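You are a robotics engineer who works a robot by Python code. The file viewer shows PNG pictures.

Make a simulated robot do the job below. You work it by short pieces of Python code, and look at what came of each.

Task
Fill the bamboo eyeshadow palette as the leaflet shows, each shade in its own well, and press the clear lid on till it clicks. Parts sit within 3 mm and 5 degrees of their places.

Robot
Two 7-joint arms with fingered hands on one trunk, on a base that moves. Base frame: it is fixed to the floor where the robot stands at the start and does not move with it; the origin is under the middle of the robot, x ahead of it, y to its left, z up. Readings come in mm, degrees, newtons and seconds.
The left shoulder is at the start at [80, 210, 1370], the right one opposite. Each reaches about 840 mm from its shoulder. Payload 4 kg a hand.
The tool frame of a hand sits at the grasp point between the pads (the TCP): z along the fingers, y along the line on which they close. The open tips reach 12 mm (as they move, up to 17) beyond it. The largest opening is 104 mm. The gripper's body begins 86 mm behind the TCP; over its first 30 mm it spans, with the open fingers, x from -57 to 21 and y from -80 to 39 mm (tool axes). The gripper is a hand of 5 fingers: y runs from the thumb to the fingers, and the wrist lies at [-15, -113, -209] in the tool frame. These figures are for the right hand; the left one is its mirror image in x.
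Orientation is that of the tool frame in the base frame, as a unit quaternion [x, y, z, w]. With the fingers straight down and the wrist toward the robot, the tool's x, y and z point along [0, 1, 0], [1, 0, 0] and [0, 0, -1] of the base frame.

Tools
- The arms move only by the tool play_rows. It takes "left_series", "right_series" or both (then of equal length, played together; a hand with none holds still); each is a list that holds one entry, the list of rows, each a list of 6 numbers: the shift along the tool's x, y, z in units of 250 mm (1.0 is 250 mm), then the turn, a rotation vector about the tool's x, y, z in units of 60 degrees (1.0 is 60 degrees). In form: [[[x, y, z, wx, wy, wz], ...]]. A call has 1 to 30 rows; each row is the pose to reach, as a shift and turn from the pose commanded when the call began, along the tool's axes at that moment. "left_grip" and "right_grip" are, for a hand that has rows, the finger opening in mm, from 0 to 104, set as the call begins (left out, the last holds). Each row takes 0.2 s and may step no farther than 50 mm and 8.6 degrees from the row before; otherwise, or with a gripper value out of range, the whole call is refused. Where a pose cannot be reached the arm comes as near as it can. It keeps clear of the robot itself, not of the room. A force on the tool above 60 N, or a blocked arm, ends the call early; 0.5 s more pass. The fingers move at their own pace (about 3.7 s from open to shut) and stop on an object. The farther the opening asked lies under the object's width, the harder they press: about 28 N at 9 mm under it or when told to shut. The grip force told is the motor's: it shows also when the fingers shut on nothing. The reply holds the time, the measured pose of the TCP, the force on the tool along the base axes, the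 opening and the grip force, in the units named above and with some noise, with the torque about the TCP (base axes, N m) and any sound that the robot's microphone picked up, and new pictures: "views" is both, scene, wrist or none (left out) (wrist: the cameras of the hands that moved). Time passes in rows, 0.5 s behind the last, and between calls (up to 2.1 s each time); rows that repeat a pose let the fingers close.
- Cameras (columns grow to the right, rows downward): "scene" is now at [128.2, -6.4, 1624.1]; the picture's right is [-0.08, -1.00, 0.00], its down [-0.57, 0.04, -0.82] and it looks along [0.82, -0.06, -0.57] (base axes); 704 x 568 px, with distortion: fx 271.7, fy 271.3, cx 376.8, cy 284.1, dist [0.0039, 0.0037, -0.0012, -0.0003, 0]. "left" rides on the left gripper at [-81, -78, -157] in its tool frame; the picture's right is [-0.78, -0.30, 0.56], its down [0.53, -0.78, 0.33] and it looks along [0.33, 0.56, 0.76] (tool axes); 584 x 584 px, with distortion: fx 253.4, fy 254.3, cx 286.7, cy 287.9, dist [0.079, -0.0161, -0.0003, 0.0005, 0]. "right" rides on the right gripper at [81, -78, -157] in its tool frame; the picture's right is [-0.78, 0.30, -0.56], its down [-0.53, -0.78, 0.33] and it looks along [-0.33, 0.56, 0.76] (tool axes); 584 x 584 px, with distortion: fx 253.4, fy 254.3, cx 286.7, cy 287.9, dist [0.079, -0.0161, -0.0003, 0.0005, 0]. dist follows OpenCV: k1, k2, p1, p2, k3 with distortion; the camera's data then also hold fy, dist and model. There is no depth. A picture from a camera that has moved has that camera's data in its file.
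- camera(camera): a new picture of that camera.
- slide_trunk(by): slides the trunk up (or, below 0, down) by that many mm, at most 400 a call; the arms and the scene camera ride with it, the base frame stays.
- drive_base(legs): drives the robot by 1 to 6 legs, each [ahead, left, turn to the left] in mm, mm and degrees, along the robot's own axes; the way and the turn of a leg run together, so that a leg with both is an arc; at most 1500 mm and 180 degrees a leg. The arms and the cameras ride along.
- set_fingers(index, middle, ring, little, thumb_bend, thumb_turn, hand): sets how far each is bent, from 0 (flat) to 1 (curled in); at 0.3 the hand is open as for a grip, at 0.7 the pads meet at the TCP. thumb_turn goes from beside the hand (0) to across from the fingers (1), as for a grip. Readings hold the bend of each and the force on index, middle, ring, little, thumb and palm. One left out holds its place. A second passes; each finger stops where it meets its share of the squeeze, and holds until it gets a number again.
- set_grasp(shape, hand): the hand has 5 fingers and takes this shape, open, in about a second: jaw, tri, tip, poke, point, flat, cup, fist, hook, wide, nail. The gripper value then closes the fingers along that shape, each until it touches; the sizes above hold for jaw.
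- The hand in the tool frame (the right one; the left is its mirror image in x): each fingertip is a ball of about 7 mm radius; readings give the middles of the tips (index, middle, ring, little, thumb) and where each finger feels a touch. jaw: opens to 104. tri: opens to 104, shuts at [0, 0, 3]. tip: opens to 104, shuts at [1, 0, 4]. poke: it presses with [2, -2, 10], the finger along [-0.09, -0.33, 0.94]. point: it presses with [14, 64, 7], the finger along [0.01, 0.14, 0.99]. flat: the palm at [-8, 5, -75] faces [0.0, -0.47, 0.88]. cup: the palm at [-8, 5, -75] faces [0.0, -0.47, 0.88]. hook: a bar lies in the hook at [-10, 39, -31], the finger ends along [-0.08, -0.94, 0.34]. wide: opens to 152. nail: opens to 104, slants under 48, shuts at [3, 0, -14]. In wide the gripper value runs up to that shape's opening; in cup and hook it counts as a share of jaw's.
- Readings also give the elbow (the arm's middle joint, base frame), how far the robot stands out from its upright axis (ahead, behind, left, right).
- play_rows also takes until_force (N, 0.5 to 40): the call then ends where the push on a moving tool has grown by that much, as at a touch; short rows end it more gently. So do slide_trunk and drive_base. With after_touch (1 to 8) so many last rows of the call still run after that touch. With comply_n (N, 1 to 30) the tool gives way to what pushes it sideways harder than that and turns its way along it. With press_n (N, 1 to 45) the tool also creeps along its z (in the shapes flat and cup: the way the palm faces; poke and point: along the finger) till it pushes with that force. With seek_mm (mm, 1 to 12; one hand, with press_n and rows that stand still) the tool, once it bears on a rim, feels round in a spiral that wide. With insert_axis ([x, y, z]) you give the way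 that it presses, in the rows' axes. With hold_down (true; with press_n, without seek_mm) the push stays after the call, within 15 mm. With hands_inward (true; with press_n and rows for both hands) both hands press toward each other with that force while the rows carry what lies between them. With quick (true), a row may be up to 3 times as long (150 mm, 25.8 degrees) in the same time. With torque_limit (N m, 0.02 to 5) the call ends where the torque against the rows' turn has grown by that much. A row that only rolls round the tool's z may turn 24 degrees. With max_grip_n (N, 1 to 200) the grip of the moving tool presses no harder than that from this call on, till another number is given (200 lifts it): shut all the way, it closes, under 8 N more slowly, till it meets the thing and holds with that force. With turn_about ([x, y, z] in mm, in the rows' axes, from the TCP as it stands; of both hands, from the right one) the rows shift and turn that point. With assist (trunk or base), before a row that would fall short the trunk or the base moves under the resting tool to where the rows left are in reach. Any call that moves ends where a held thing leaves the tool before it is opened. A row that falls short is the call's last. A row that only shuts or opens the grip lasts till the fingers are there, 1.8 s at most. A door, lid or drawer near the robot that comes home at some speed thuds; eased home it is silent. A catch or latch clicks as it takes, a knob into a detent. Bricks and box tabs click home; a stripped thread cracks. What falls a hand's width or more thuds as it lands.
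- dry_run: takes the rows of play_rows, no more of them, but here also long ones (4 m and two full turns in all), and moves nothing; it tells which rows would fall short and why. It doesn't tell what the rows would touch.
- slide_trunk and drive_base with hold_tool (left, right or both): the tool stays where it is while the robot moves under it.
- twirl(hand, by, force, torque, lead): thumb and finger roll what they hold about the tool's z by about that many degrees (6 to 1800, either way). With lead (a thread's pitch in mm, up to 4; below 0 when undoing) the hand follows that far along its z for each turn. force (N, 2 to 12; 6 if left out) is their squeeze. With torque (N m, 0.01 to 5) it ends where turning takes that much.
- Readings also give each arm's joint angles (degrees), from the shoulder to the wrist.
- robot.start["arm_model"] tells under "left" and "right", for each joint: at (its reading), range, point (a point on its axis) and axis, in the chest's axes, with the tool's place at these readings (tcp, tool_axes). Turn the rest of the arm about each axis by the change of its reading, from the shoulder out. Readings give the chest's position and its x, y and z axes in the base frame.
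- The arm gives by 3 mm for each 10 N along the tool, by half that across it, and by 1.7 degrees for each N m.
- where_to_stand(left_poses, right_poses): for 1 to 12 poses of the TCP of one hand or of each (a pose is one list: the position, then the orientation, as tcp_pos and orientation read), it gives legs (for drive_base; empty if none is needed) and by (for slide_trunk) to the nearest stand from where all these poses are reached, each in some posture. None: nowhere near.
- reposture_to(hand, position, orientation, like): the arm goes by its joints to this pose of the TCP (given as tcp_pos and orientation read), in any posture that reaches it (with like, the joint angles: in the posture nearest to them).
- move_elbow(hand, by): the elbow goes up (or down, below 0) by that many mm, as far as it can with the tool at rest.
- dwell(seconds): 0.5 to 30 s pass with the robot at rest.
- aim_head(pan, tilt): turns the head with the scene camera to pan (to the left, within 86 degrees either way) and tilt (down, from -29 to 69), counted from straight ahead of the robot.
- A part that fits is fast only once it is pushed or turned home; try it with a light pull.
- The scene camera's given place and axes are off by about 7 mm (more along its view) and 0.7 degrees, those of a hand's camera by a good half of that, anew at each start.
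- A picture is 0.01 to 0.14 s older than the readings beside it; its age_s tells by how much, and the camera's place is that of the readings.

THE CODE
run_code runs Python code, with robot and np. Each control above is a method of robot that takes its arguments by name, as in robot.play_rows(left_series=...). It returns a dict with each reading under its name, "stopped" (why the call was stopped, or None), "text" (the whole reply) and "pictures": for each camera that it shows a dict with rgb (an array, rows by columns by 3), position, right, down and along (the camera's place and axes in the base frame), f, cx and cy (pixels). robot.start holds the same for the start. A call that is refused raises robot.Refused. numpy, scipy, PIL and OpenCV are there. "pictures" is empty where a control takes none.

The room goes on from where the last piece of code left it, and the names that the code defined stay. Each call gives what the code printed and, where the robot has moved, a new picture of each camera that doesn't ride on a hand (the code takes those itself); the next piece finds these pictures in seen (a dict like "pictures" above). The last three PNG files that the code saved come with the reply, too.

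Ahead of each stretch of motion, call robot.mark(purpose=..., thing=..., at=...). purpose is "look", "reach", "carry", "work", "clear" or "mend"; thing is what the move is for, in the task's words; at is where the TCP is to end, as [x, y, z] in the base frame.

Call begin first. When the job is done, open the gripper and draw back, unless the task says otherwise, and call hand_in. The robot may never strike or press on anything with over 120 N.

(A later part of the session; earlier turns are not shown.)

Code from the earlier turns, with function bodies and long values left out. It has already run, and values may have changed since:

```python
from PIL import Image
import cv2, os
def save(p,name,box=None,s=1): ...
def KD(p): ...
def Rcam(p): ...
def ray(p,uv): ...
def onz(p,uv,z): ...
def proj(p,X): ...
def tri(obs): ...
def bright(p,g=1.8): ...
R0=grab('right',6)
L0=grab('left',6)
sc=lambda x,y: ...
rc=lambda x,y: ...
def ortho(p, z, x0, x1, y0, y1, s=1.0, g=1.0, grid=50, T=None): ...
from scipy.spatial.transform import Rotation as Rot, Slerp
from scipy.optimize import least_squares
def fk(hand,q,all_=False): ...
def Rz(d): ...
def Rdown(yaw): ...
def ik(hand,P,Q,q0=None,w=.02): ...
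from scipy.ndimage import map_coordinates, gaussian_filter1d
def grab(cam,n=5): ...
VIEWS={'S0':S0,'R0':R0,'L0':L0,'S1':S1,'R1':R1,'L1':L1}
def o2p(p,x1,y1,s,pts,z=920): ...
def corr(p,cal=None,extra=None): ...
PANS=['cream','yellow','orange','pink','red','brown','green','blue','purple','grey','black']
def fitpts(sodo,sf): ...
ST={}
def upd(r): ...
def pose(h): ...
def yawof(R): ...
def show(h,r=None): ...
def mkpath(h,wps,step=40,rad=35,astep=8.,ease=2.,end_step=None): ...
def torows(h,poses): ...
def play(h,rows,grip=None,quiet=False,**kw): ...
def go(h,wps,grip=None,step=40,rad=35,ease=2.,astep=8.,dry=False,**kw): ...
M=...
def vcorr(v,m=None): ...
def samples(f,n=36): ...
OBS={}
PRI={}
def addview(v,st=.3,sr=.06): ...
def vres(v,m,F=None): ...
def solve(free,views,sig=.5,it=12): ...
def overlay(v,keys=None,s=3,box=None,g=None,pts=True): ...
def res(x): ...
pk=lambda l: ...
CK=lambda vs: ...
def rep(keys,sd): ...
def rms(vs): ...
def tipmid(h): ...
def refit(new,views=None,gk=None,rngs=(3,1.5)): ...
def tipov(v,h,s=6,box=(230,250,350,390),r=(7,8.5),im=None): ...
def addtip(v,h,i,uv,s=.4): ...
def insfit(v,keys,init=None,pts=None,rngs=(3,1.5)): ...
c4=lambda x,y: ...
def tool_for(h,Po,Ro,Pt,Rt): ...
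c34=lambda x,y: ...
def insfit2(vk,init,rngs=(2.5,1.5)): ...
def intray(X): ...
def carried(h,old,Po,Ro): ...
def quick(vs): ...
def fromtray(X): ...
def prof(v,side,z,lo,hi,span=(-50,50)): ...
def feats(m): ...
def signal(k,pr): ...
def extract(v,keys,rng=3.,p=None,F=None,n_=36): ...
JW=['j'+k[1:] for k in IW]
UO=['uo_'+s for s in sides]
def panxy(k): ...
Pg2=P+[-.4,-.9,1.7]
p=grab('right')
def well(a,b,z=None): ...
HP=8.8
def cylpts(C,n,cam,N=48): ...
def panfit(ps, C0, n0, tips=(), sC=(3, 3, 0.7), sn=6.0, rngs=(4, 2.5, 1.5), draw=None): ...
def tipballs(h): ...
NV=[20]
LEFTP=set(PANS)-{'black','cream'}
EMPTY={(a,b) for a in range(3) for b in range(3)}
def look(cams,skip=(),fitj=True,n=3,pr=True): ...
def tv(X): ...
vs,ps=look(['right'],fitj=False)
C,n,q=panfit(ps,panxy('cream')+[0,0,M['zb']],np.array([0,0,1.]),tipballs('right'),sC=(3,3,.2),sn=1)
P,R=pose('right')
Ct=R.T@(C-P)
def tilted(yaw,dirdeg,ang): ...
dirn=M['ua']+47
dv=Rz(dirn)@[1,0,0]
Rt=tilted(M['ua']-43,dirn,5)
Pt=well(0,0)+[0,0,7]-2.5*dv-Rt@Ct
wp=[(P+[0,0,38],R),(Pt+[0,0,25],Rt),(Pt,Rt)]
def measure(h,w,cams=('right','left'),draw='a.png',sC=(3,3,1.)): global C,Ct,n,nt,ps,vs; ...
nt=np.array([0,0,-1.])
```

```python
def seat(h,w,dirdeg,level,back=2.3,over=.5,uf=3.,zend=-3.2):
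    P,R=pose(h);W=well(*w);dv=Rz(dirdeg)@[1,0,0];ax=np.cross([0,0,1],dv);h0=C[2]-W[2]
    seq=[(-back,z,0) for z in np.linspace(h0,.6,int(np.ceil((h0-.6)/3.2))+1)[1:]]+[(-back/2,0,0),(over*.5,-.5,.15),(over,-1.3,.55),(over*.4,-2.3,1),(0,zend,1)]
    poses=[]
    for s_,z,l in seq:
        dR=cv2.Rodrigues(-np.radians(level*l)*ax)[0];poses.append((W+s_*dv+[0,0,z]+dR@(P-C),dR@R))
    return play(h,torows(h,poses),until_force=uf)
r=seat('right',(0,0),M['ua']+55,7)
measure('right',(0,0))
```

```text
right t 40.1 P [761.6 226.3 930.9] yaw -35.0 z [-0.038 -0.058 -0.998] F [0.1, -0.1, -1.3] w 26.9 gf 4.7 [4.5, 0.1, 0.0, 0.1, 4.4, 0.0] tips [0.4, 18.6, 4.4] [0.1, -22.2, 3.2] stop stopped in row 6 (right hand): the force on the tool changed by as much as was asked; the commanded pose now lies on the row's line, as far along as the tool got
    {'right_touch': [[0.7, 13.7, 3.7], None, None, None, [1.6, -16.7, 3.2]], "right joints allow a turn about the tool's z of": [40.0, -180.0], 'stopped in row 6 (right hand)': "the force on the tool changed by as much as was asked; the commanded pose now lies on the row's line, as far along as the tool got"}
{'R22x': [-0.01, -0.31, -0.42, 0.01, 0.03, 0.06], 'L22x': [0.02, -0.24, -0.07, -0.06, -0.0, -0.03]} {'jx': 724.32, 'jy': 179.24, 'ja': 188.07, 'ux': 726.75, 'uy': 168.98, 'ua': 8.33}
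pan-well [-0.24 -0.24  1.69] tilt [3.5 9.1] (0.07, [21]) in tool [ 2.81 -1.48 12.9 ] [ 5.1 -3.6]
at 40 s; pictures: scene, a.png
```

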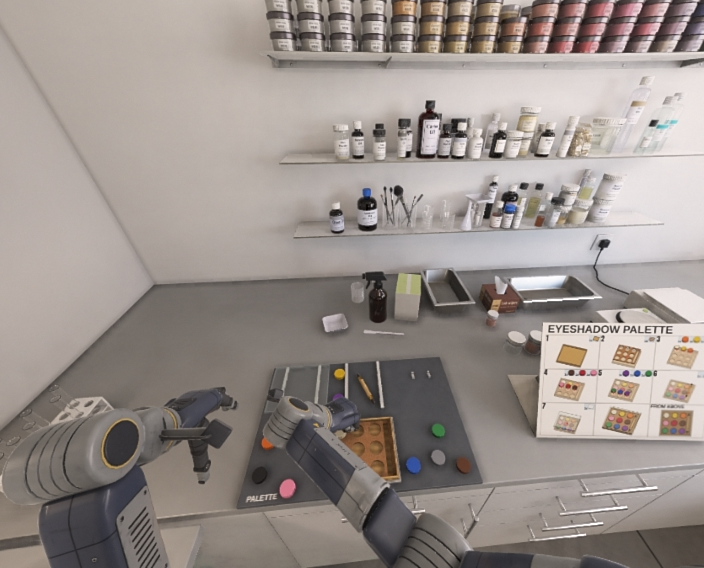

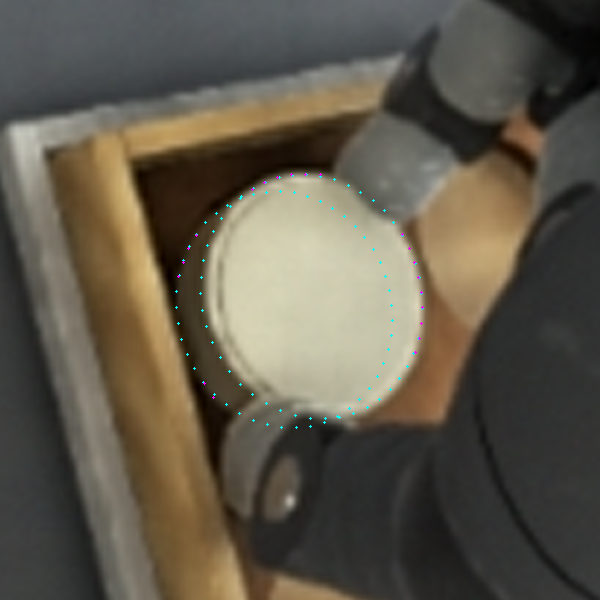

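```python
def cpose(h,v,P=None,R=None):
    if P is None:P,R=pose(h)
    e=np.array([M['e_%s%d'%(v,i)] for i in range(6)]);dR=cv2.Rodrigues(np.radians(e[3:]))[0];c=VIEWS[v]['position']
    return c+e[:3]+dR@(P-c),dR@R
ims=[np.array(Image.fromarray(np.clip(255*(VIEWS[v]['rgbf']*2/255)**.7,0,255).astype(np.uint8)).crop((235,290,310,375)).resize((525,595),Image.BICUBIC)) for v in('R20x','R21x','R22x')]
save(np.hstack(ims),'a.png')
save(overlay('R22x',JW+UO,10,(230,280,320,380),g=3.5),'b.png')
save(bright(VIEWS['L22x'],1.4),'c.png',(384,120,584,340),4)
```

```text
at 40 s; pictures: a.png, b.png, c.png
```

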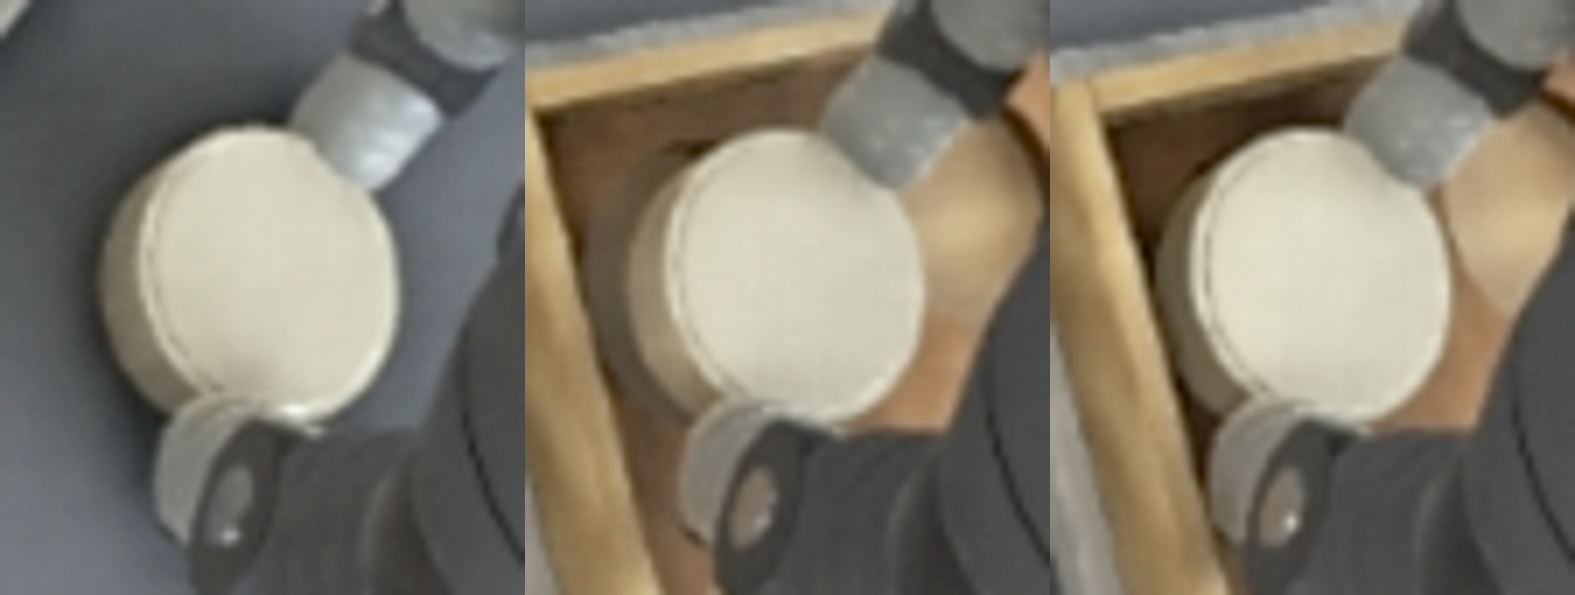

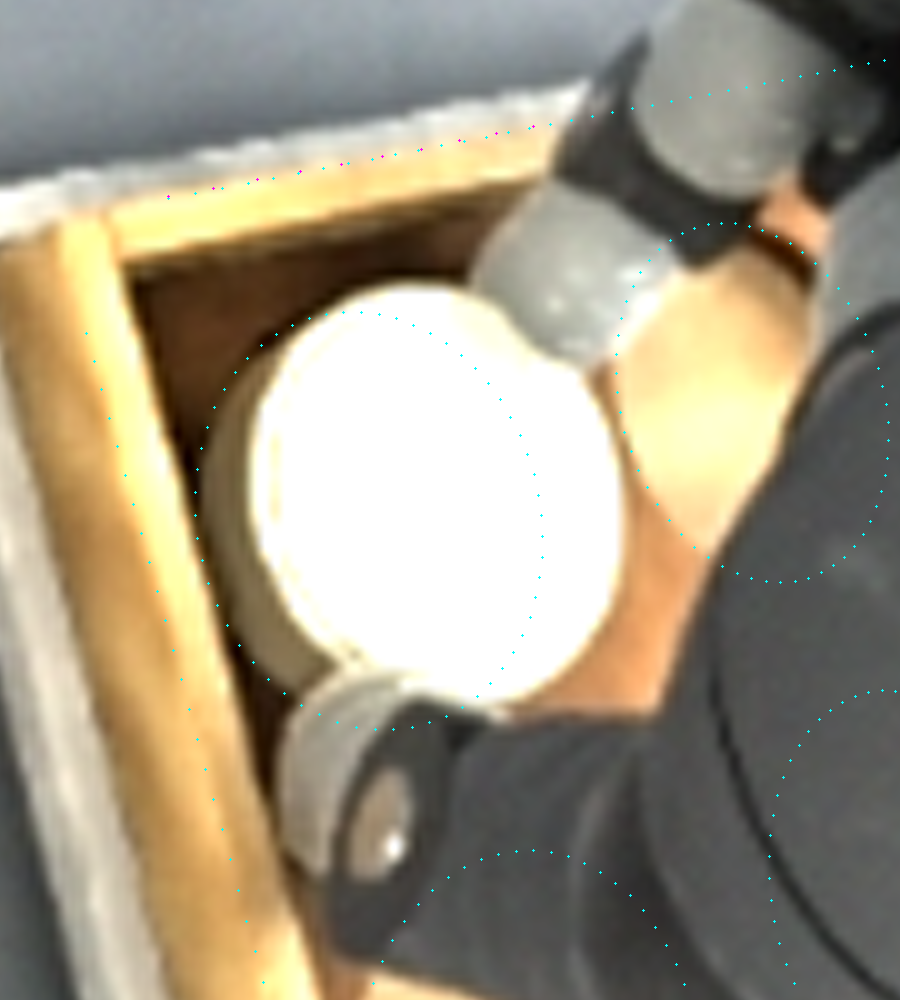

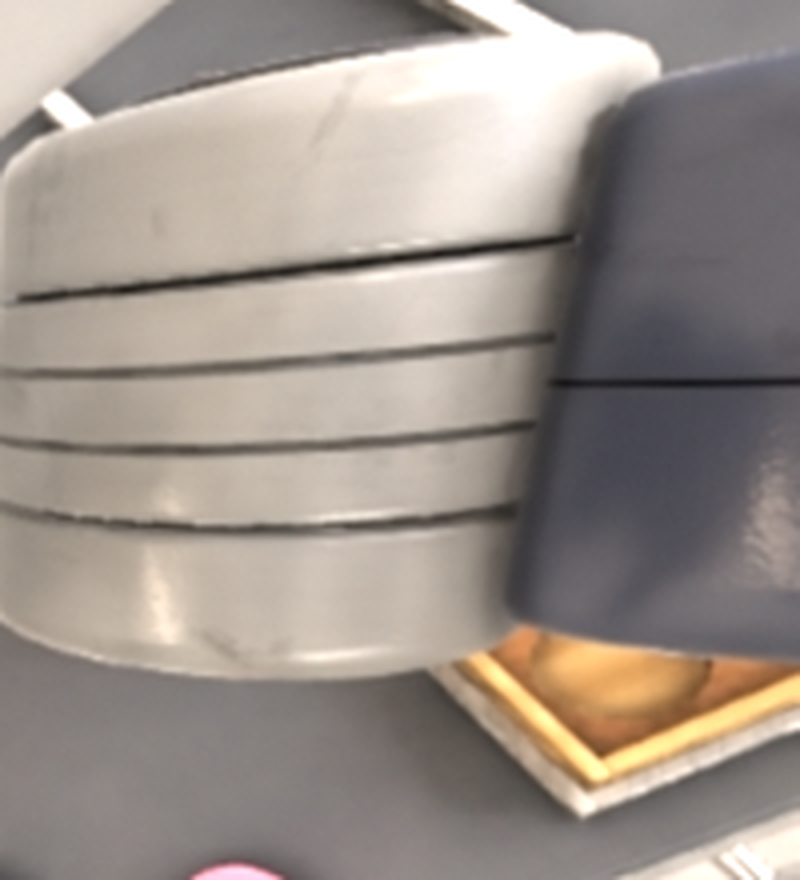

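```python
M.update(ux=726.6,uy=168.95,ua=7.97)
P20,R20=cpose('right','R20x',np.array([800.2,51.6,924.1]),cv2.Rodrigues(np.array([.002,.006,0]))[0]@Rdown(18.1))
tb=[(P20+R20@(pose('right')[1].T@(T-pose('right')[0])),rr) for T,rr in tipballs('right')]
C0,n0,q=panfit([vcorr('R20x')],panxy('cream')+[0,0,M['zb']],np.array([0,0,1.]),tb,sC=(3,3,.02),sn=.05,draw='a.png');print(C0,q)
Ct=R20.T@(C0-P20);nt=R20.T@n0;print(Ct,nt)
P,R=cpose('right','R22x');C=P+R@Ct;n=R@nt;print(tv(C-well(0,0)),np.degrees(tv(n)))
C1,n1,q=panfit([vcorr('R22x')],C,n,tipballs('right'),sC=(3,3,.02),sn=.05,draw='b.png');print(tv(C1-well(0,0)),q)
```

```text
[797.22182157  55.42626223 909.45205849] (0.29, [28])
[ 5.35658158 -2.57706481 15.37907723] [ 0.00265446 -0.00344871 -0.99999053]
[ 0.55330892  1.9643326  -1.40707235] [ 2.57511098  3.21875751 57.14730749]
[ 0.04436592 -3.03169653 -1.40648845] (0.07, [19])
at 40 s; pictures: a.png, b.png
```

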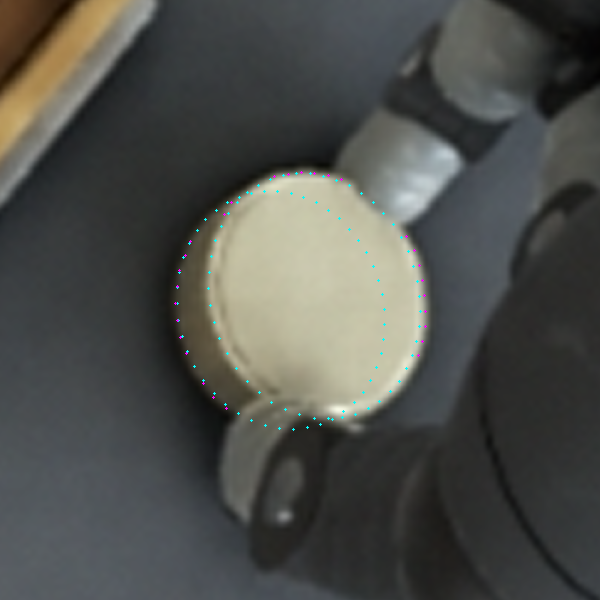

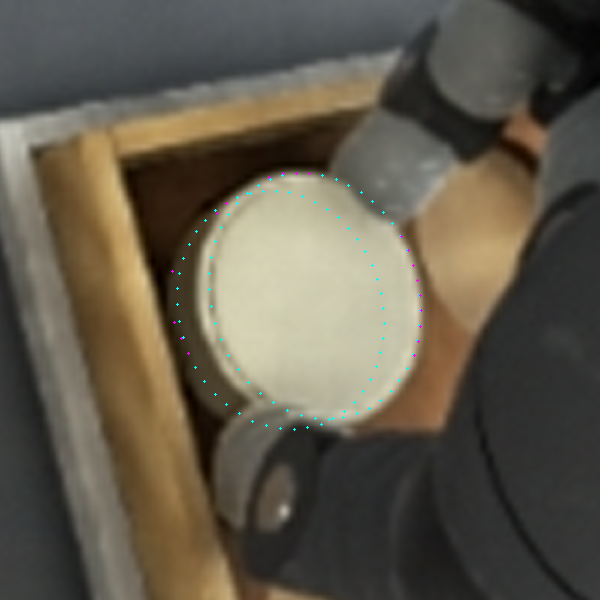

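```python
TC={}
for h,p in(('right',R0),('left',L0)):
    P=np.array(robot.start[h+'_tcp_pos']);R=Rot.from_quat(robot.start[h+'_orientation']).as_matrix();TC[h]=(R.T@(p['position']-P),R.T@Rcam(p));print(TC[h][0].round(2),TC[h][1].T.round(4).tolist())
def tcpof(p):
    t,Q=TC[p['cam']];R=Rcam(p)@Q.T;return p['position']-R@t,R
for v,P in(('R2',[904.3,38.2,978.8]),('R3',[899.7,38.2,914.5]),('R4',[900.4,37,907.1]),('R5',[902.1,36.8,903.6]),('R7',[900.1,38.1,927.3]),('R8',[730.5,157,940.3]),('R9',[731.8,159.4,926.3]),('R10',[730.1,156.5,909.4]),('R11',[753.2,124.2,963.6]),('R12',[796.1,54.6,948.6]),('R20x',[800.2,51.6,924.1]),('R21x',[760.3,224,936.7]),('R22x',[761.6,226.3,930.9])):
    a,b=tcpof(VIEWS[v]);print(v,(a-P).round(2),(b.T@(a-P)).round(2),round(yawof(b),2),b[:,2].round(3))
print(robot.camera(camera='right')['text'])
```

```text
[  80.08  -79.62 -157.8 ] [[-0.7762, 0.295, -0.5572], [-0.5344, -0.7767, 0.3333], [-0.3345, 0.5565, 0.7605]]
[ -82.    -79.64 -156.58] [[-0.7771, -0.2942, 0.5563], [0.534, -0.7761, 0.3355], [0.3331, 0.5578, 0.7602]]
R2 [ 0.68 -1.2   0.04] [ 0.49  1.3  -0.04] -81.05 [-0.005  0.    -1.   ]
R3 [ 2.23 -2.66 -0.79] [1.76 2.99 0.8 ] -80.54 [ 0.001 -0.002 -1.   ]
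R4 [ 1.06 -1.11  1.74] [ 0.86  1.27 -1.74] -80.48 [ 0.002 -0.003 -1.   ]
R5 [ 0.48 -0.85  0.45] [ 0.33  0.92 -0.45] -80.52 [ 0.005  0.001 -1.   ]
R7 [ 1.77 -0.89  0.45] [ 1.59  1.18 -0.44] -80.46 [ 0.003 -0.003 -1.   ]
R8 [-3.14  1.86  0.39] [ 2.94  2.2  -0.14] 96.32 [-0.081 -0.004 -0.997]
R9 [-2.5   2.38 -0.29] [2.12 2.69 0.53] 97.06 [-0.202 -0.108 -0.973]
R10 [-2.51  2.07  0.24] [2.28 2.34 0.05] 97.08 [-0.2   -0.106 -0.974]
R11 [-2.1   1.43  0.42] [ 2.39  0.85 -0.42] 75.08 [ 0.001  0.003 -1.   ]
R12 [0.28 2.32 0.34] [ 2.12  0.99 -0.35] 18.05 [-0.006 -0.005 -1.   ]
R20x [-0.5   2.74 -0.74] [2.75 0.38 0.75] 18.19 [-0.007  0.002 -1.   ]
R21x [ 0.72 -0.31  0.45] [ 0.12  0.77 -0.46] -35.08 [-0.045 -0.071 -0.996]
R22x [1.72 0.11 1.3 ] [ 0.98  1.35 -1.37] -34.97 [-0.041 -0.058 -0.997]
taken
at 40 s; pictures: none, as the robot has not moved
```

```python
Mx=np.diag([-1,1,1.]);Q=(TC['right'][1]+Mx@TC['left'][1]@Mx)/2;u,_,vt=np.linalg.svd(Q);Q=u@vt
TC={'right':(np.array([81.3,-78.1,-157.4]),Q),'left':(np.array([-81.3,-78.1,-157.4]),Mx@Q@Mx)}
_pc={}
def pose(h):
    k=(h,ST['time'])
    if k not in _pc:
        p=robot.camera(camera=h)['pictures'][h];p['cam']=h;_pc[k]=tcpof(p)
    return _pc[k][0].copy(),_pc[k][1].copy()
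def cpose(v):
    P,R=tcpof(VIEWS[v]);e=np.array([M['e_%s%d'%(v,i)] for i in range(6)]);dR=cv2.Rodrigues(np.radians(e[3:]))[0];c=VIEWS[v]['position']
    return c+e[:3]+dR@(P-c),dR@R
def radprof(v,c,z,angs):
    p=vcorr(v);ts=np.arange(13,18.1,.25)
    a0=np.arctan2(*(p['position']-c)[[1,0]])
    for a in angs:
        aa=a0+np.radians(a+np.linspace(-10,10,15));o=[]
        for t in ts:
            q=proj(p,np.c_[c[0]+t*np.cos(aa),c[1]+t*np.sin(aa),np.full(15,z)]);o.append(map_coordinates(p['rgbf'].max(2),[q[:,1],q[:,0]],order=1).mean())
        print(v,a,' '.join('%d'%x for x in o))
print(np.arange(13,18.1,.25))
radprof('R21x',panxy('red'),M['zp'],(0,90,180,270));radprof('R12',panxy('cream'),M['zp'],(0,90,180,270));radprof('R11',panxy('cream'),M['zp'],(0,90,180,270));radprof('R20x',C0,M['zp'],(0,90,180,270))
ims=[ortho(vcorr(v),M['zp'],c[0]-30,c[0]+30,c[1]-30,c[1]+30,8,g=1.8,grid=0) for v,c in(('R11',panxy('cream')),('R12',panxy('cream')),('R20x',C0))]
for im in ims: cv2.circle(im,(240,240),128,(255,0,0),1)
save(np.hstack(ims),'a.png')
```

```text
[13.   13.25 13.5  13.75 14.   14.25 14.5  14.75 15.   15.25 15.5  15.75
 16.   16.25 16.5  16.75 17.   17.25 17.5  17.75 18.  ]
R21x 0 92 92 92 92 91 90 87 84 83 85 87 85 80 71 61 53 45 36 28 23 21
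R21x 90 92 92 92 92 92 91 90 90 88 86 82 76 66 55 44 36 31 28 27 27 28
R21x 180 89 89 88 88 88 88 87 86 84 79 71 59 46 35 27 22 20 19 19 19 20
R21x 270 89 89 88 87 86 85 83 82 82 81 76 68 57 45 35 29 25 24 24 24 25
R12 0 110 108 106 104 101 99 99 100 102 103 101 96 87 77 68 61 56 53 51 50 50
R12 90 113 113 114 115 117 118 120 120 118 113 104 92 79 65 52 43 38 36 35 37 39
R12 180 115 115 115 115 116 116 116 116 114 111 106 98 89 79 69 60 53 48 45 44 43
R12 270 110 110 109 109 108 107 106 106 106 106 102 94 84 71 57 45 35 29 26 25 25
R11 0 119 119 118 117 116 116 117 118 120 119 117 113 107 100 93 87 82 80 78 76 75
R11 90 120 120 120 121 122 124 126 128 128 126 117 100 81 64 50 41 39 39 40 42 42
R11 180 120 120 121 121 121 121 121 119 116 112 108 100 90 80 70 61 56 52 49 47 47
R11 270 118 118 117 117 117 117 118 119 119 117 113 103 87 69 52 39 28 21 20 20 21
R20x 0 90 90 88 86 84 82 81 82 84 86 85 80 73 65 58 53 49 47 46 45 45
R20x 90 95 95 94 94 95 96 98 101 102 101 96 89 80 68 56 45 39 37 36 34 32
R20x 180 97 97 97 96 96 97 97 98 99 99 99 98 94 89 81 72 61 52 44 38 34
R20x 270 100 100 100 100 101 102 103 104 103 100 92 79 63 48 35 24 17 15 14 15 16
at 40 s; pictures: a.png
```

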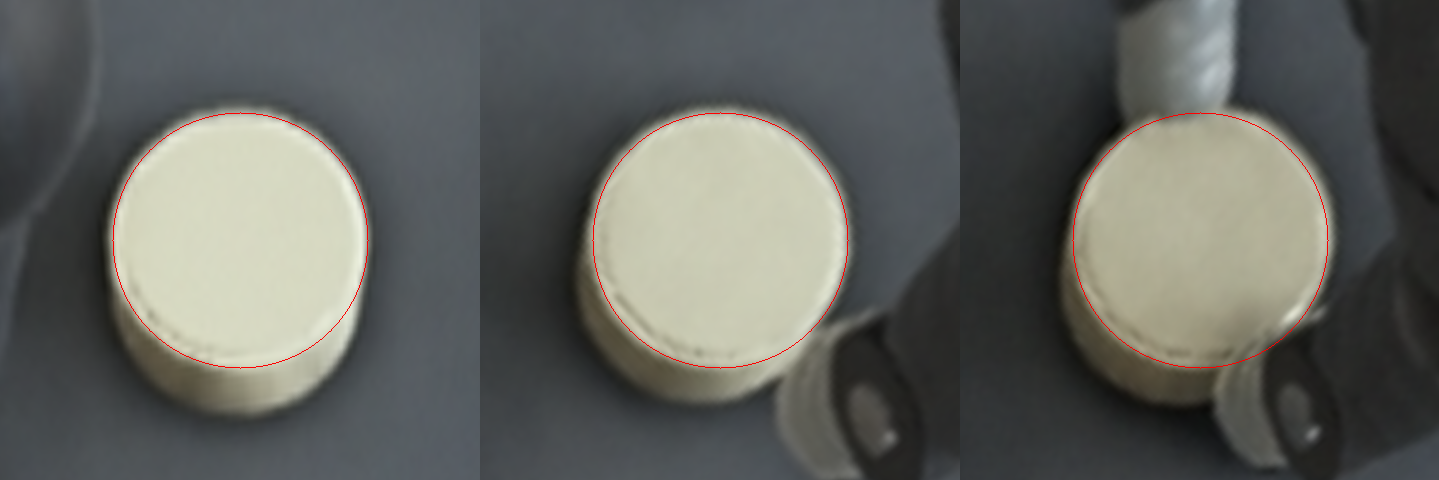

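```python
def cylpts(C,n,cam=None,N=64):
    a=np.cross(n,[0,1,0]);a/=np.linalg.norm(a);b=np.cross(n,a);t=np.arange(N)*2*np.pi/N;D=np.outer(np.cos(t),a)+np.outer(np.sin(t),b)
    return np.vstack([C+n*HP+16*D,C+16*D]),np.vstack([D,D])
def panfit(ps,C0,n0,tips=(),sC=(3,3,.7),sn=6.,rngs=(4,2.5,1.5),draw=None):
    def un(x):
        n=n0+np.radians([x[3],x[4],0]);return C0+x[:3],n/np.linalg.norm(n)
    x=np.zeros(6)
    for rng in rngs:
        C,n=un(x);obs=[]
        for p in ps:
            X,D=cylpts(C,n);d=p['position']-X;L=np.linalg.norm(d,axis=1);d/=L[:,None];N=len(X)//2
            ok=(np.arange(2*N)<N)&(-d@p['along']>.4)
            for T,rr in tips:
                e=T-X;s_=np.maximum((e*d).sum(1),-25);ok&=np.linalg.norm(e-s_[:,None]*d,axis=1)>rr
            uv=proj(p,X);Tn=proj(p,X+.1*np.cross(n,D))-uv;nn=np.c_[Tn[:,1],-Tn[:,0]];nn/=np.linalg.norm(nn,axis=1)[:,None];nn*=np.sign(((proj(p,X+.1*D)-uv)*nn).sum(1))[:,None]
            ok&=(uv.min(1)>6)&(uv[:,0]<p['rgb'].shape[1]-7)&(uv[:,1]<p['rgb'].shape[0]-7)
            Y=X+d*((M['tz']-X[:,2])/d[:,2])[:,None];Yt=(Y-[M['ux'],M['uy'],0])@Rz(M['ua']);Xt=(X-[M['ux'],M['uy'],0])@Rz(M['ua'])
            ok&=~((X[:,2]<M['tz'])&(abs(Xt[:,0])<66)&(abs(Xt[:,1])<76)&((abs(Yt[:,0])>64.5)|(abs(Yt[:,1])>74.5)))
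            ts=np.arange(-rng-1.5,rng+1.51,.125);I=[];Q=[]
            for i in np.where(ok)[0]:
                q=uv[i]+np.outer(ts,nn[i]);pr=np.array([map_coordinates(p['rgbf'][...,c_],[q[:,1],q[:,0]],order=1) for c_ in range(3)])*(2 if p['cam']=='right' else 1)
                g=gaussian_filter1d(pr,4.5,order=1,axis=1)*8;m=pr.mean(1);m/=np.linalg.norm(m);g=g-.5*np.outer(m,m@g);g=np.linalg.norm(g,axis=0);j=12+np.argmax(g[12:-12])
                if g[j]<5 or j in(12,len(g)-13):continue
                w=np.maximum(g[j-10:j+11]-.6*g[j],0);I.append(i);Q.append(uv[i]+nn[i]*((w*ts[j-10:j+11]).sum()/w.sum()))
            if len(I)>8:obs.append((p,np.array(I),np.array(Q),nn[I]))
        def f(x):
            C,n=un(x);X,D=cylpts(C,n);o=[]
            for p,I,Q,nn in obs:
                e=(((proj(p,X[I])-Q)*nn).sum(1)+x[5])/.4;o.append(np.sign(e)*np.sqrt(np.log1p(e*e)))
            return np.concatenate(o+[x[:3]/sC,x[3:5]/sn,[(x[5]-.15)/.2]])
        s=least_squares(f,x);x=s.x
    C,n=un(x)
    if draw:
        ims=[]
        for p,I,Q,nn in obs:
            c=proj(p,C+n*4)[0];w=np.linalg.norm(np.ptp(proj(p,cylpts(C,n)[0]),axis=0))*.85;S=300/w
            im=cv2.warpAffine(bright(p,2 if p['cam']=='right' else 1.2),np.array([[S,0,300-S*c[0]],[0,S,300-S*c[1]]]),(600,600),flags=cv2.INTER_CUBIC)
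            for P_,col in((proj(p,cylpts(C,n)[0]),(0,255,255)),(Q,(255,0,255))):
                for q in P_:cv2.circle(im,tuple(np.round((q-c)*S+300).astype(int).tolist()),1,col,-1)
            ims.append(im)
        if ims: save(np.hstack(ims),draw)
    return C,n,(round(float(np.median(np.abs(s.fun[:-6]))*.4),2) if obs else None,[len(o[1]) for o in obs],round(float(x[5]),2))
P20,R20=cpose('R20x')
tb=[(P20+R20@(pose('right')[1].T@(T-pose('right')[0])),rr) for T,rr in tipballs('right')]
print(panfit([vcorr('R20x')],panxy('cream')+[0,0,M['zb']],np.array([0,0,1.]),tb,sC=(3,3,.02),sn=5))
C0,n0,q=panfit([vcorr('R20x')],panxy('cream')+[0,0,M['zb']],np.array([0,0,1.]),tb,sC=(3,3,.02),sn=.05,draw='a.png');print(C0,q)
Ct=R20.T@(C0-P20);nt=R20.T@n0;print(Ct,nt)
for v in('R21x','R22x'):
    P,R=cpose(v);C=P+R@Ct;n=R@nt;print(tv(C-well(0,0)),np.degrees(tv(n)))
    tb=[(P+R@(pose('right')[1].T@(T-pose('right')[0])),rr) for T,rr in tipballs('right')]
    C1,n1,q=panfit([vcorr(v)],C,n,tb,sC=(3,3,.02),sn=3,draw='b.png');print(tv(C1-well(0,0)),np.degrees(tv(n1)),q)
```

```text
(array([797.61975427,  55.00692495, 909.45109287]), array([-0.02327692,  0.03307426,  0.9991818 ]), (0.07, [37], 0.19))
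[797.28737377  55.14198958 909.45136285] (0.09, [37], 0.47)
[ 3.68612318 -1.29426377 15.04385757] [ 0.00245993 -0.00528125 -0.99998303]
[-1.84855378 -1.91145742  6.00424953] [ 3.1509439   3.94978449 57.07256   ]
[-2.07529274 -2.27329576  6.0043992 ] [ 3.65738208  5.92984649 56.87061479] (0.05, [38], 0.26)
[-0.09510291 -0.0971009   0.84732538] [ 2.75137773  3.28874404 57.13510684]
[-0.27166848 -0.67937915  0.84747441] [ 2.95513251  5.29151654 56.97432224] (0.05, [38], 0.26)
at 40 s; pictures: a.png, b.png
```

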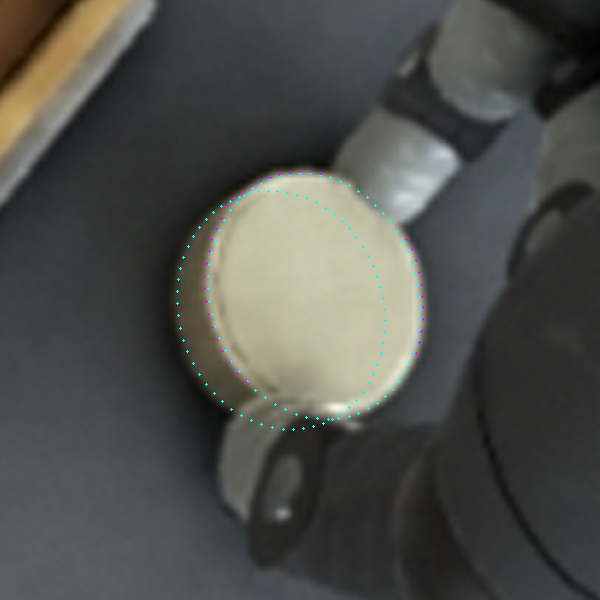

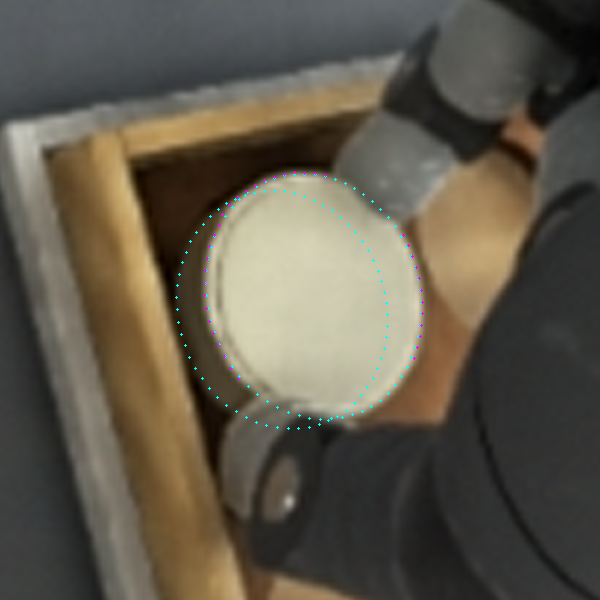

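```python
def rotto(n):
    a=np.cross(n,[0,0,1]);s=np.linalg.norm(a);return a/max(s,1e-9)*np.arcsin(min(1,s))
P,R=pose('right');Pc,Rc=cpose('R22x');C=(C+C1)/2;W=well(0,0);poses=[]
for z,l in((0,0),(-.8,.3),(-1.6,.7),(-2.4,1),(-3.2,1)):
    dR=cv2.Rodrigues(rotto(n)*l)[0];poses.append((W+[0,0,z]+dR@(Pc-C)+(P-Pc),dR@R))
r=play('right',torows('right',poses),until_force=4)
def measure(h,w,cams=None,draw='a.png'):
    global C,n,vs,ps
    vs,ps=look(list(cams or [h]),skip=[w]);P,R=cpose(vs[0]);Cr=P+R@Ct;nr=R@nt
    C,n,q=panfit(ps,Cr,nr,tipballs(h),draw=draw,sC=(3,3,.1),sn=2.)
    print('rigid',tv(Cr-well(*w)).round(2),np.degrees(tv(nr)[:2]).round(1),'seen',tv(C-well(*w)).round(2),'tilt',np.degrees(tv(n)[:2]).round(1),q)
measure('right',(0,0))
```

```text
right t 41.4 P [761.2143534  226.96778482 932.46186586] yaw -34.9 z [-0.018 -0.021 -1.   ] F [-0.3, -0.3, 0.5] w 27.0 gf 5.0 [4.3, 0.0, 0.0, 0.1, 4.3, 0.0] tips [0.4, 18.6, 4.4] [0.1, -22.2, 3.2] stop stopped in row 4 (right hand): the force on the tool changed by as much as was asked; the commanded pose now lies on the row's line, as far along as the tool got
    {'right_touch': [[-0.2, 14.0, 3.7], None, None, None, [1.3, -17.7, 2.8]], "right joints allow a turn about the tool's z of": [50.0, -190.0], 'stopped in row 4 (right hand)': "the force on the tool changed by as much as was asked; the commanded pose now lies on the row's line, as far along as the tool got"}
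{'R23x': [0.35, -0.82, -0.38, -0.05, 0.12, -0.01]} {'jx': 724.29, 'jy': 179.26, 'ja': 188.07, 'ux': 726.66, 'uy': 168.96, 'ua': 8.2}
rigid [0.35 0.4  0.88] [1.2 1.4] seen [ 0.15 -0.18  0.88] tilt [1.4 3.4] (0.05, [37], 0.29)
at 41 s; pictures: scene, a.png
```

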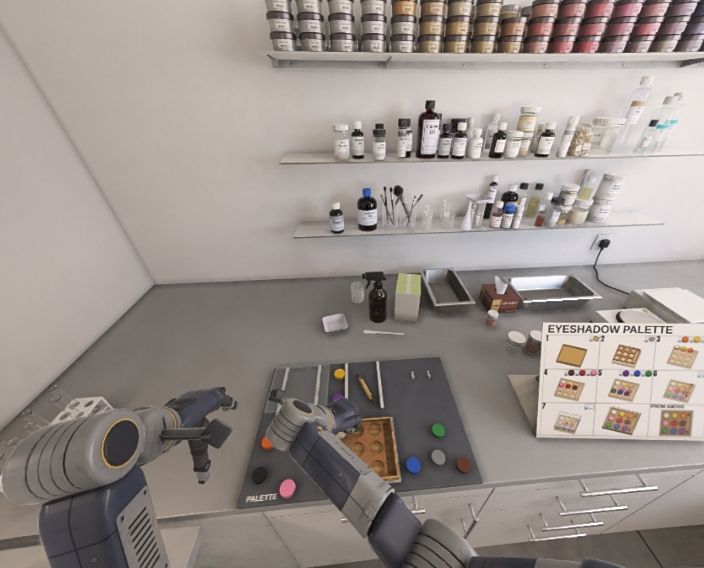

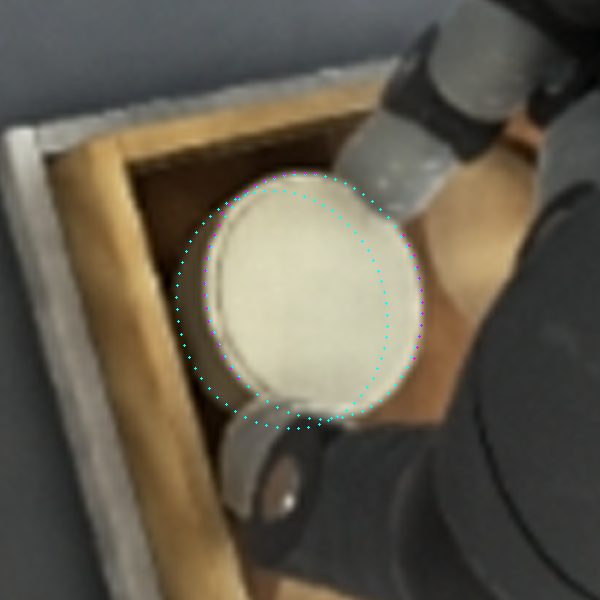

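```python
robot.mark(purpose='work',thing='cream eyeshadow pan',at=[761,227,928])
r=play('right',[[0]*6]*5,press_n=2.5);print(r['right_moment'])
measure('right',(0,0))
```

```text
right t 42.5 P [760.170779   226.71781392 930.94989144] yaw -35.0 z [-0.012 -0.01  -1.   ] F [-0.3, -0.4, 1.9] w 27.0 gf 5.4 [4.6, 0.0, 0.1, 0.0, 6.4, 0.0] tips [0.4, 18.6, 4.4] [0.1, -22.2, 3.2] stop None
    {'left_mean force': [0.06, -0.19, -0.05], 'right_mean force': [-0.16, -0.42, 2.3], 'right_touch': [[0.5, 13.9, 3.9], None, None, None, [1.6, -20.1, 6.5]], "right joints allow a turn about the tool's z of": [50.0, -190.0]}
[0.03, 0.03, -0.04]
{'R24x': [0.93, -0.3, 0.66, -0.06, 0.06, 0.07]} {'jx': 724.38, 'jy': 179.39, 'ja': 188.03, 'ux': 726.8, 'uy': 168.98, 'ua': 8.26}
rigid [0.23 0.73 0.48] [0.7 0.8] seen [-0.02  0.07  0.48] tilt [1.1 2.8] (0.05, [37], 0.29)
at 43 s; pictures: scene, a.png
```

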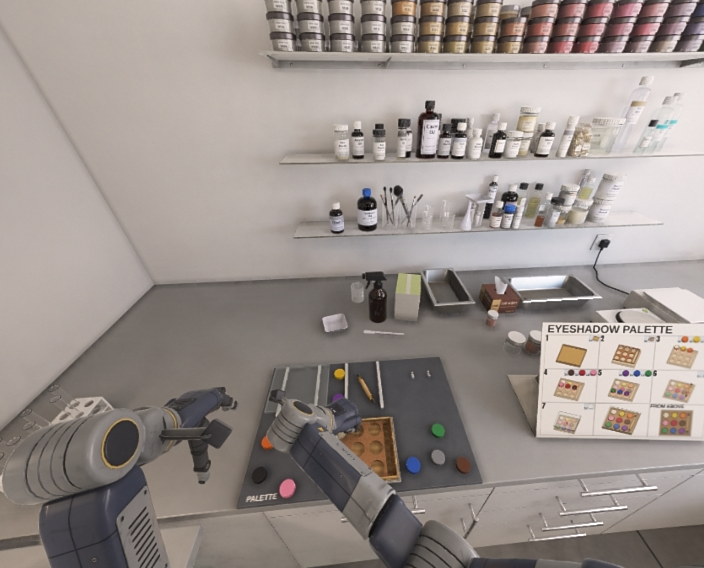

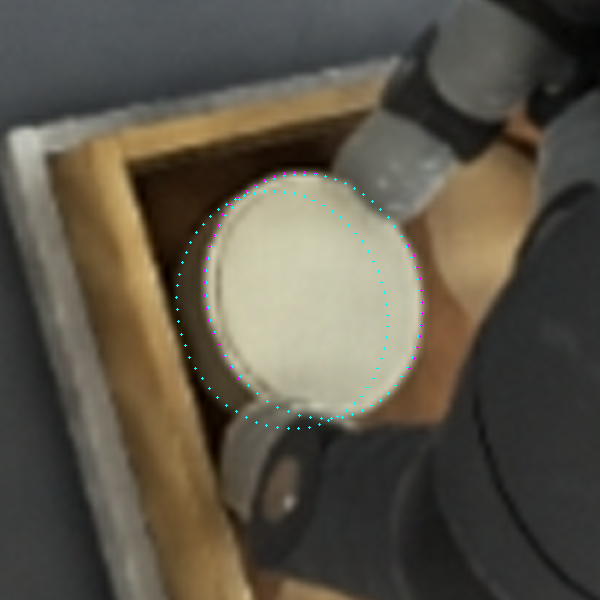

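```python
robot.mark(purpose='clear',thing='cream eyeshadow pan',at=[761,227,932])
P,R=pose('right')
r=play('right',torows('right',[(P+[0,0,.6],R)]*3),grip=35)
def check(h,w,cams=None,draw='a.png',z0=None):
    global C,n,vs,ps
    vs,ps=look(list(cams or [h]),skip=[w])
    for z in([-3,-1.4] if z0 is None else [z0])[::-1]:
        C,n,q=panfit(ps,well(*w)+[0,0,z],np.array([0,0,1.]),tipballs(h),draw=draw,sC=(3,3,.1 if len(ps)==1 else 1),sn=6.)
        print('seen',tv(C-well(*w)).round(2),'tilt',np.degrees(tv(n)[:2]).round(1),q)
check('right',(0,0))
```

```text
right t 44.2 P [761.00802434 225.70573025 931.5823061 ] yaw -34.9 z [-0.01  -0.013 -1.   ] F [-0.1, -0.7, 2.4] w 35.0 gf 0.0 [3.3, 0.1, 0.1, 0.1, 1.3, 0.1] tips [-1.6, 22.4, 3.3] [-1.0, -27.0, 1.3] stop None
    {'left_mean force': [0.04, 0.13, 0.3], 'right_mean force': [0.37, -0.71, 1.7], 'right_touch': [[2.3, 27.6, 11.0], None, None, None, [2.6, -35.2, 4.2]], "right joints allow a turn about the tool's z of": [50.0, -190.0]}
{'R25x': [0.13, -0.57, 0.2, -0.05, 0.08, 0.01]} {'jx': 724.39, 'jy': 179.38, 'ja': 188.1, 'ux': 726.81, 'uy': 168.98, 'ua': 8.25}
seen [-0.11  0.88 -1.4 ] tilt [-0.4 -0.3] (0.06, [53], 0.15)
seen [-0.04 -0.21 -3.  ] tilt [-0.3 -0.1] (0.05, [53], 0.29)
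at 44 s; pictures: scene, a.png
```

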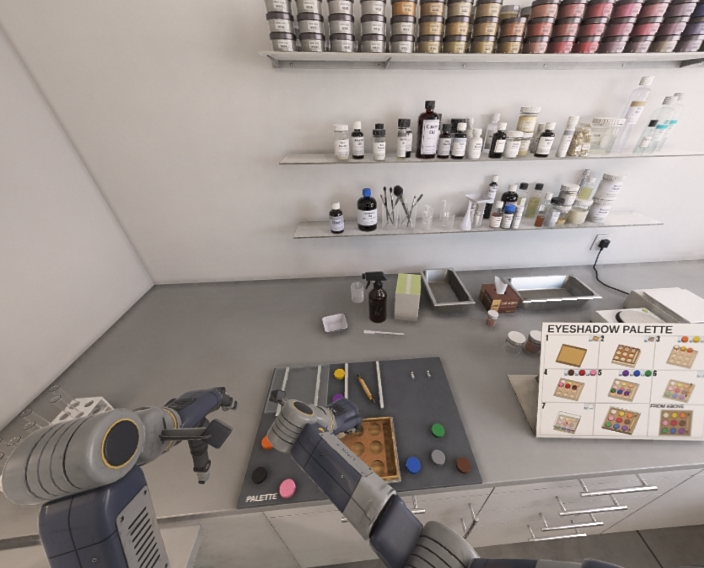

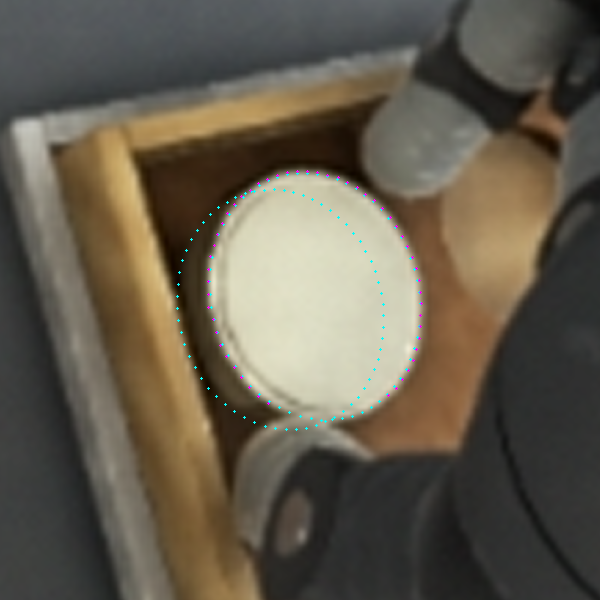

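```python
EMPTY.discard((0,0));UA=8.0
def go2(plans,dry=False,**kw):
    rows={}
    for h,(wps,grip,delay,opt) in plans.items(): rows[h]=[[0.]*6]*delay+torows(h,mkpath(h,wps,**opt))
    N=max(len(x) for x in rows.values());a={}
    for h in rows:
        a[h+'_series']=[rows[h]+[rows[h][-1]]*(N-len(rows[h]))]
    if dry:return {h:len(rows[h]) for h in rows},robot.dry_run(**a)['text']
    for h in rows:
        if plans[h][1] is not None:a[h+'_grip']=float(plans[h][1])
    r=upd(robot.play_rows(**a,**kw))
    for h in rows:show(h)
    return r
def show(h,r=None):
    P,R=pose(h);print(h,'t',ST['time'],'P',P.round(1),'yaw %.1f'%yawof(R),'z',R[:,2].round(3),'F',ST[h+'_contact_force'],'w',ST[h+'_width'],'gf',ST[h+'_finger_force'],ST[h+'_finger forces'],'tips',ST[h+'_fingertips'][0],ST[h+'_fingertips'][4],'stop',(ST.get('stopped') or '')[:160])
    if r is not None:
        ex={k:v for k,v in r.items() if k not in robot.start and 'joints allow' not in k and 'stopped in' not in k}
        if ex: print('   ',ex)
P,R=pose('right')
plans={'right':([(P+[0,0,35],R),(panxy('brown')+[0,0,958],Rdown(UA+45))],None,0,dict(rad=22,step=40)),
       'left':([(panxy('yellow')+[0,0,950],Rdown(UA-8))],42,7,dict(step=42))}
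d=go2(plans,dry=True);print(d)
if d[1].startswith('every row'):
    robot.mark(purpose='reach',thing='yellow eyeshadow pan',at=(panxy('yellow')+[0,0,927]).round().tolist())
    upd(robot.set_grasp(shape='tip',hand='left'))
    r=go2(plans)
    vs,ps=look(['left','right','scene'],fitj=False)
    save(overlay(vs[0],None,2,None,g=1.2),'a.png');save(overlay(vs[1],None,2,None,g=2),'b.png')
```

```text
({'right': 14, 'left': 18}, 'every row is in reach\nleft fingertips at the last pose, as now bent (base frame): [[998.0, 254.0, 950.0], [999.0, 271.0, 949.0], [1000.0, 288.0, 953.0], [997.0, 303.0, 972.0], [881.0, 260.0, 950.0]]\nright fingertips at the last pose, as now bent (base frame): [[719.0, -51.0, 953.0], [709.0, -76.0, 1014.0], [720.0, -88.0, 1021.0], [730.0, -95.0, 1026.0], [688.0, -90.0, 954.0]]')
right t 50.2 P [703.3 -71.1 958.1] yaw 52.7 z [ 0.001 -0.    -1.   ] F [-0.1, -0.4, -0.2] w 34.1 gf 0.1 [0.0, 0.0, 0.1, 0.0, 0.1, 0.0] tips [-0.1, 25.0, 4.2] [0.0, -26.3, 3.0] stop 
left t 50.2 P [939.3 259.9 949.4] yaw 0.2 z [-0.002  0.004 -1.   ] F [-0.7, 0.1, -0.5] w 41.3 gf 0.1 [0.0, 0.0, 0.0, 0.0, 0.0, 0.0] tips [-0.1, 28.7, 4.2] [0.0, -29.2, 3.4] stop 
{'L26x': [-0.27, 1.15, 0.15, 0.16, 0.05, 0.01], 'R26x': [-0.36, 0.42, -1.02, 0.05, -0.2, 0.06], 'S26x': [0.02, -0.05, -0.01, -0.07, 0.01, 0.06]} {}
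at 50 s; pictures: scene, a.png, b.png
```

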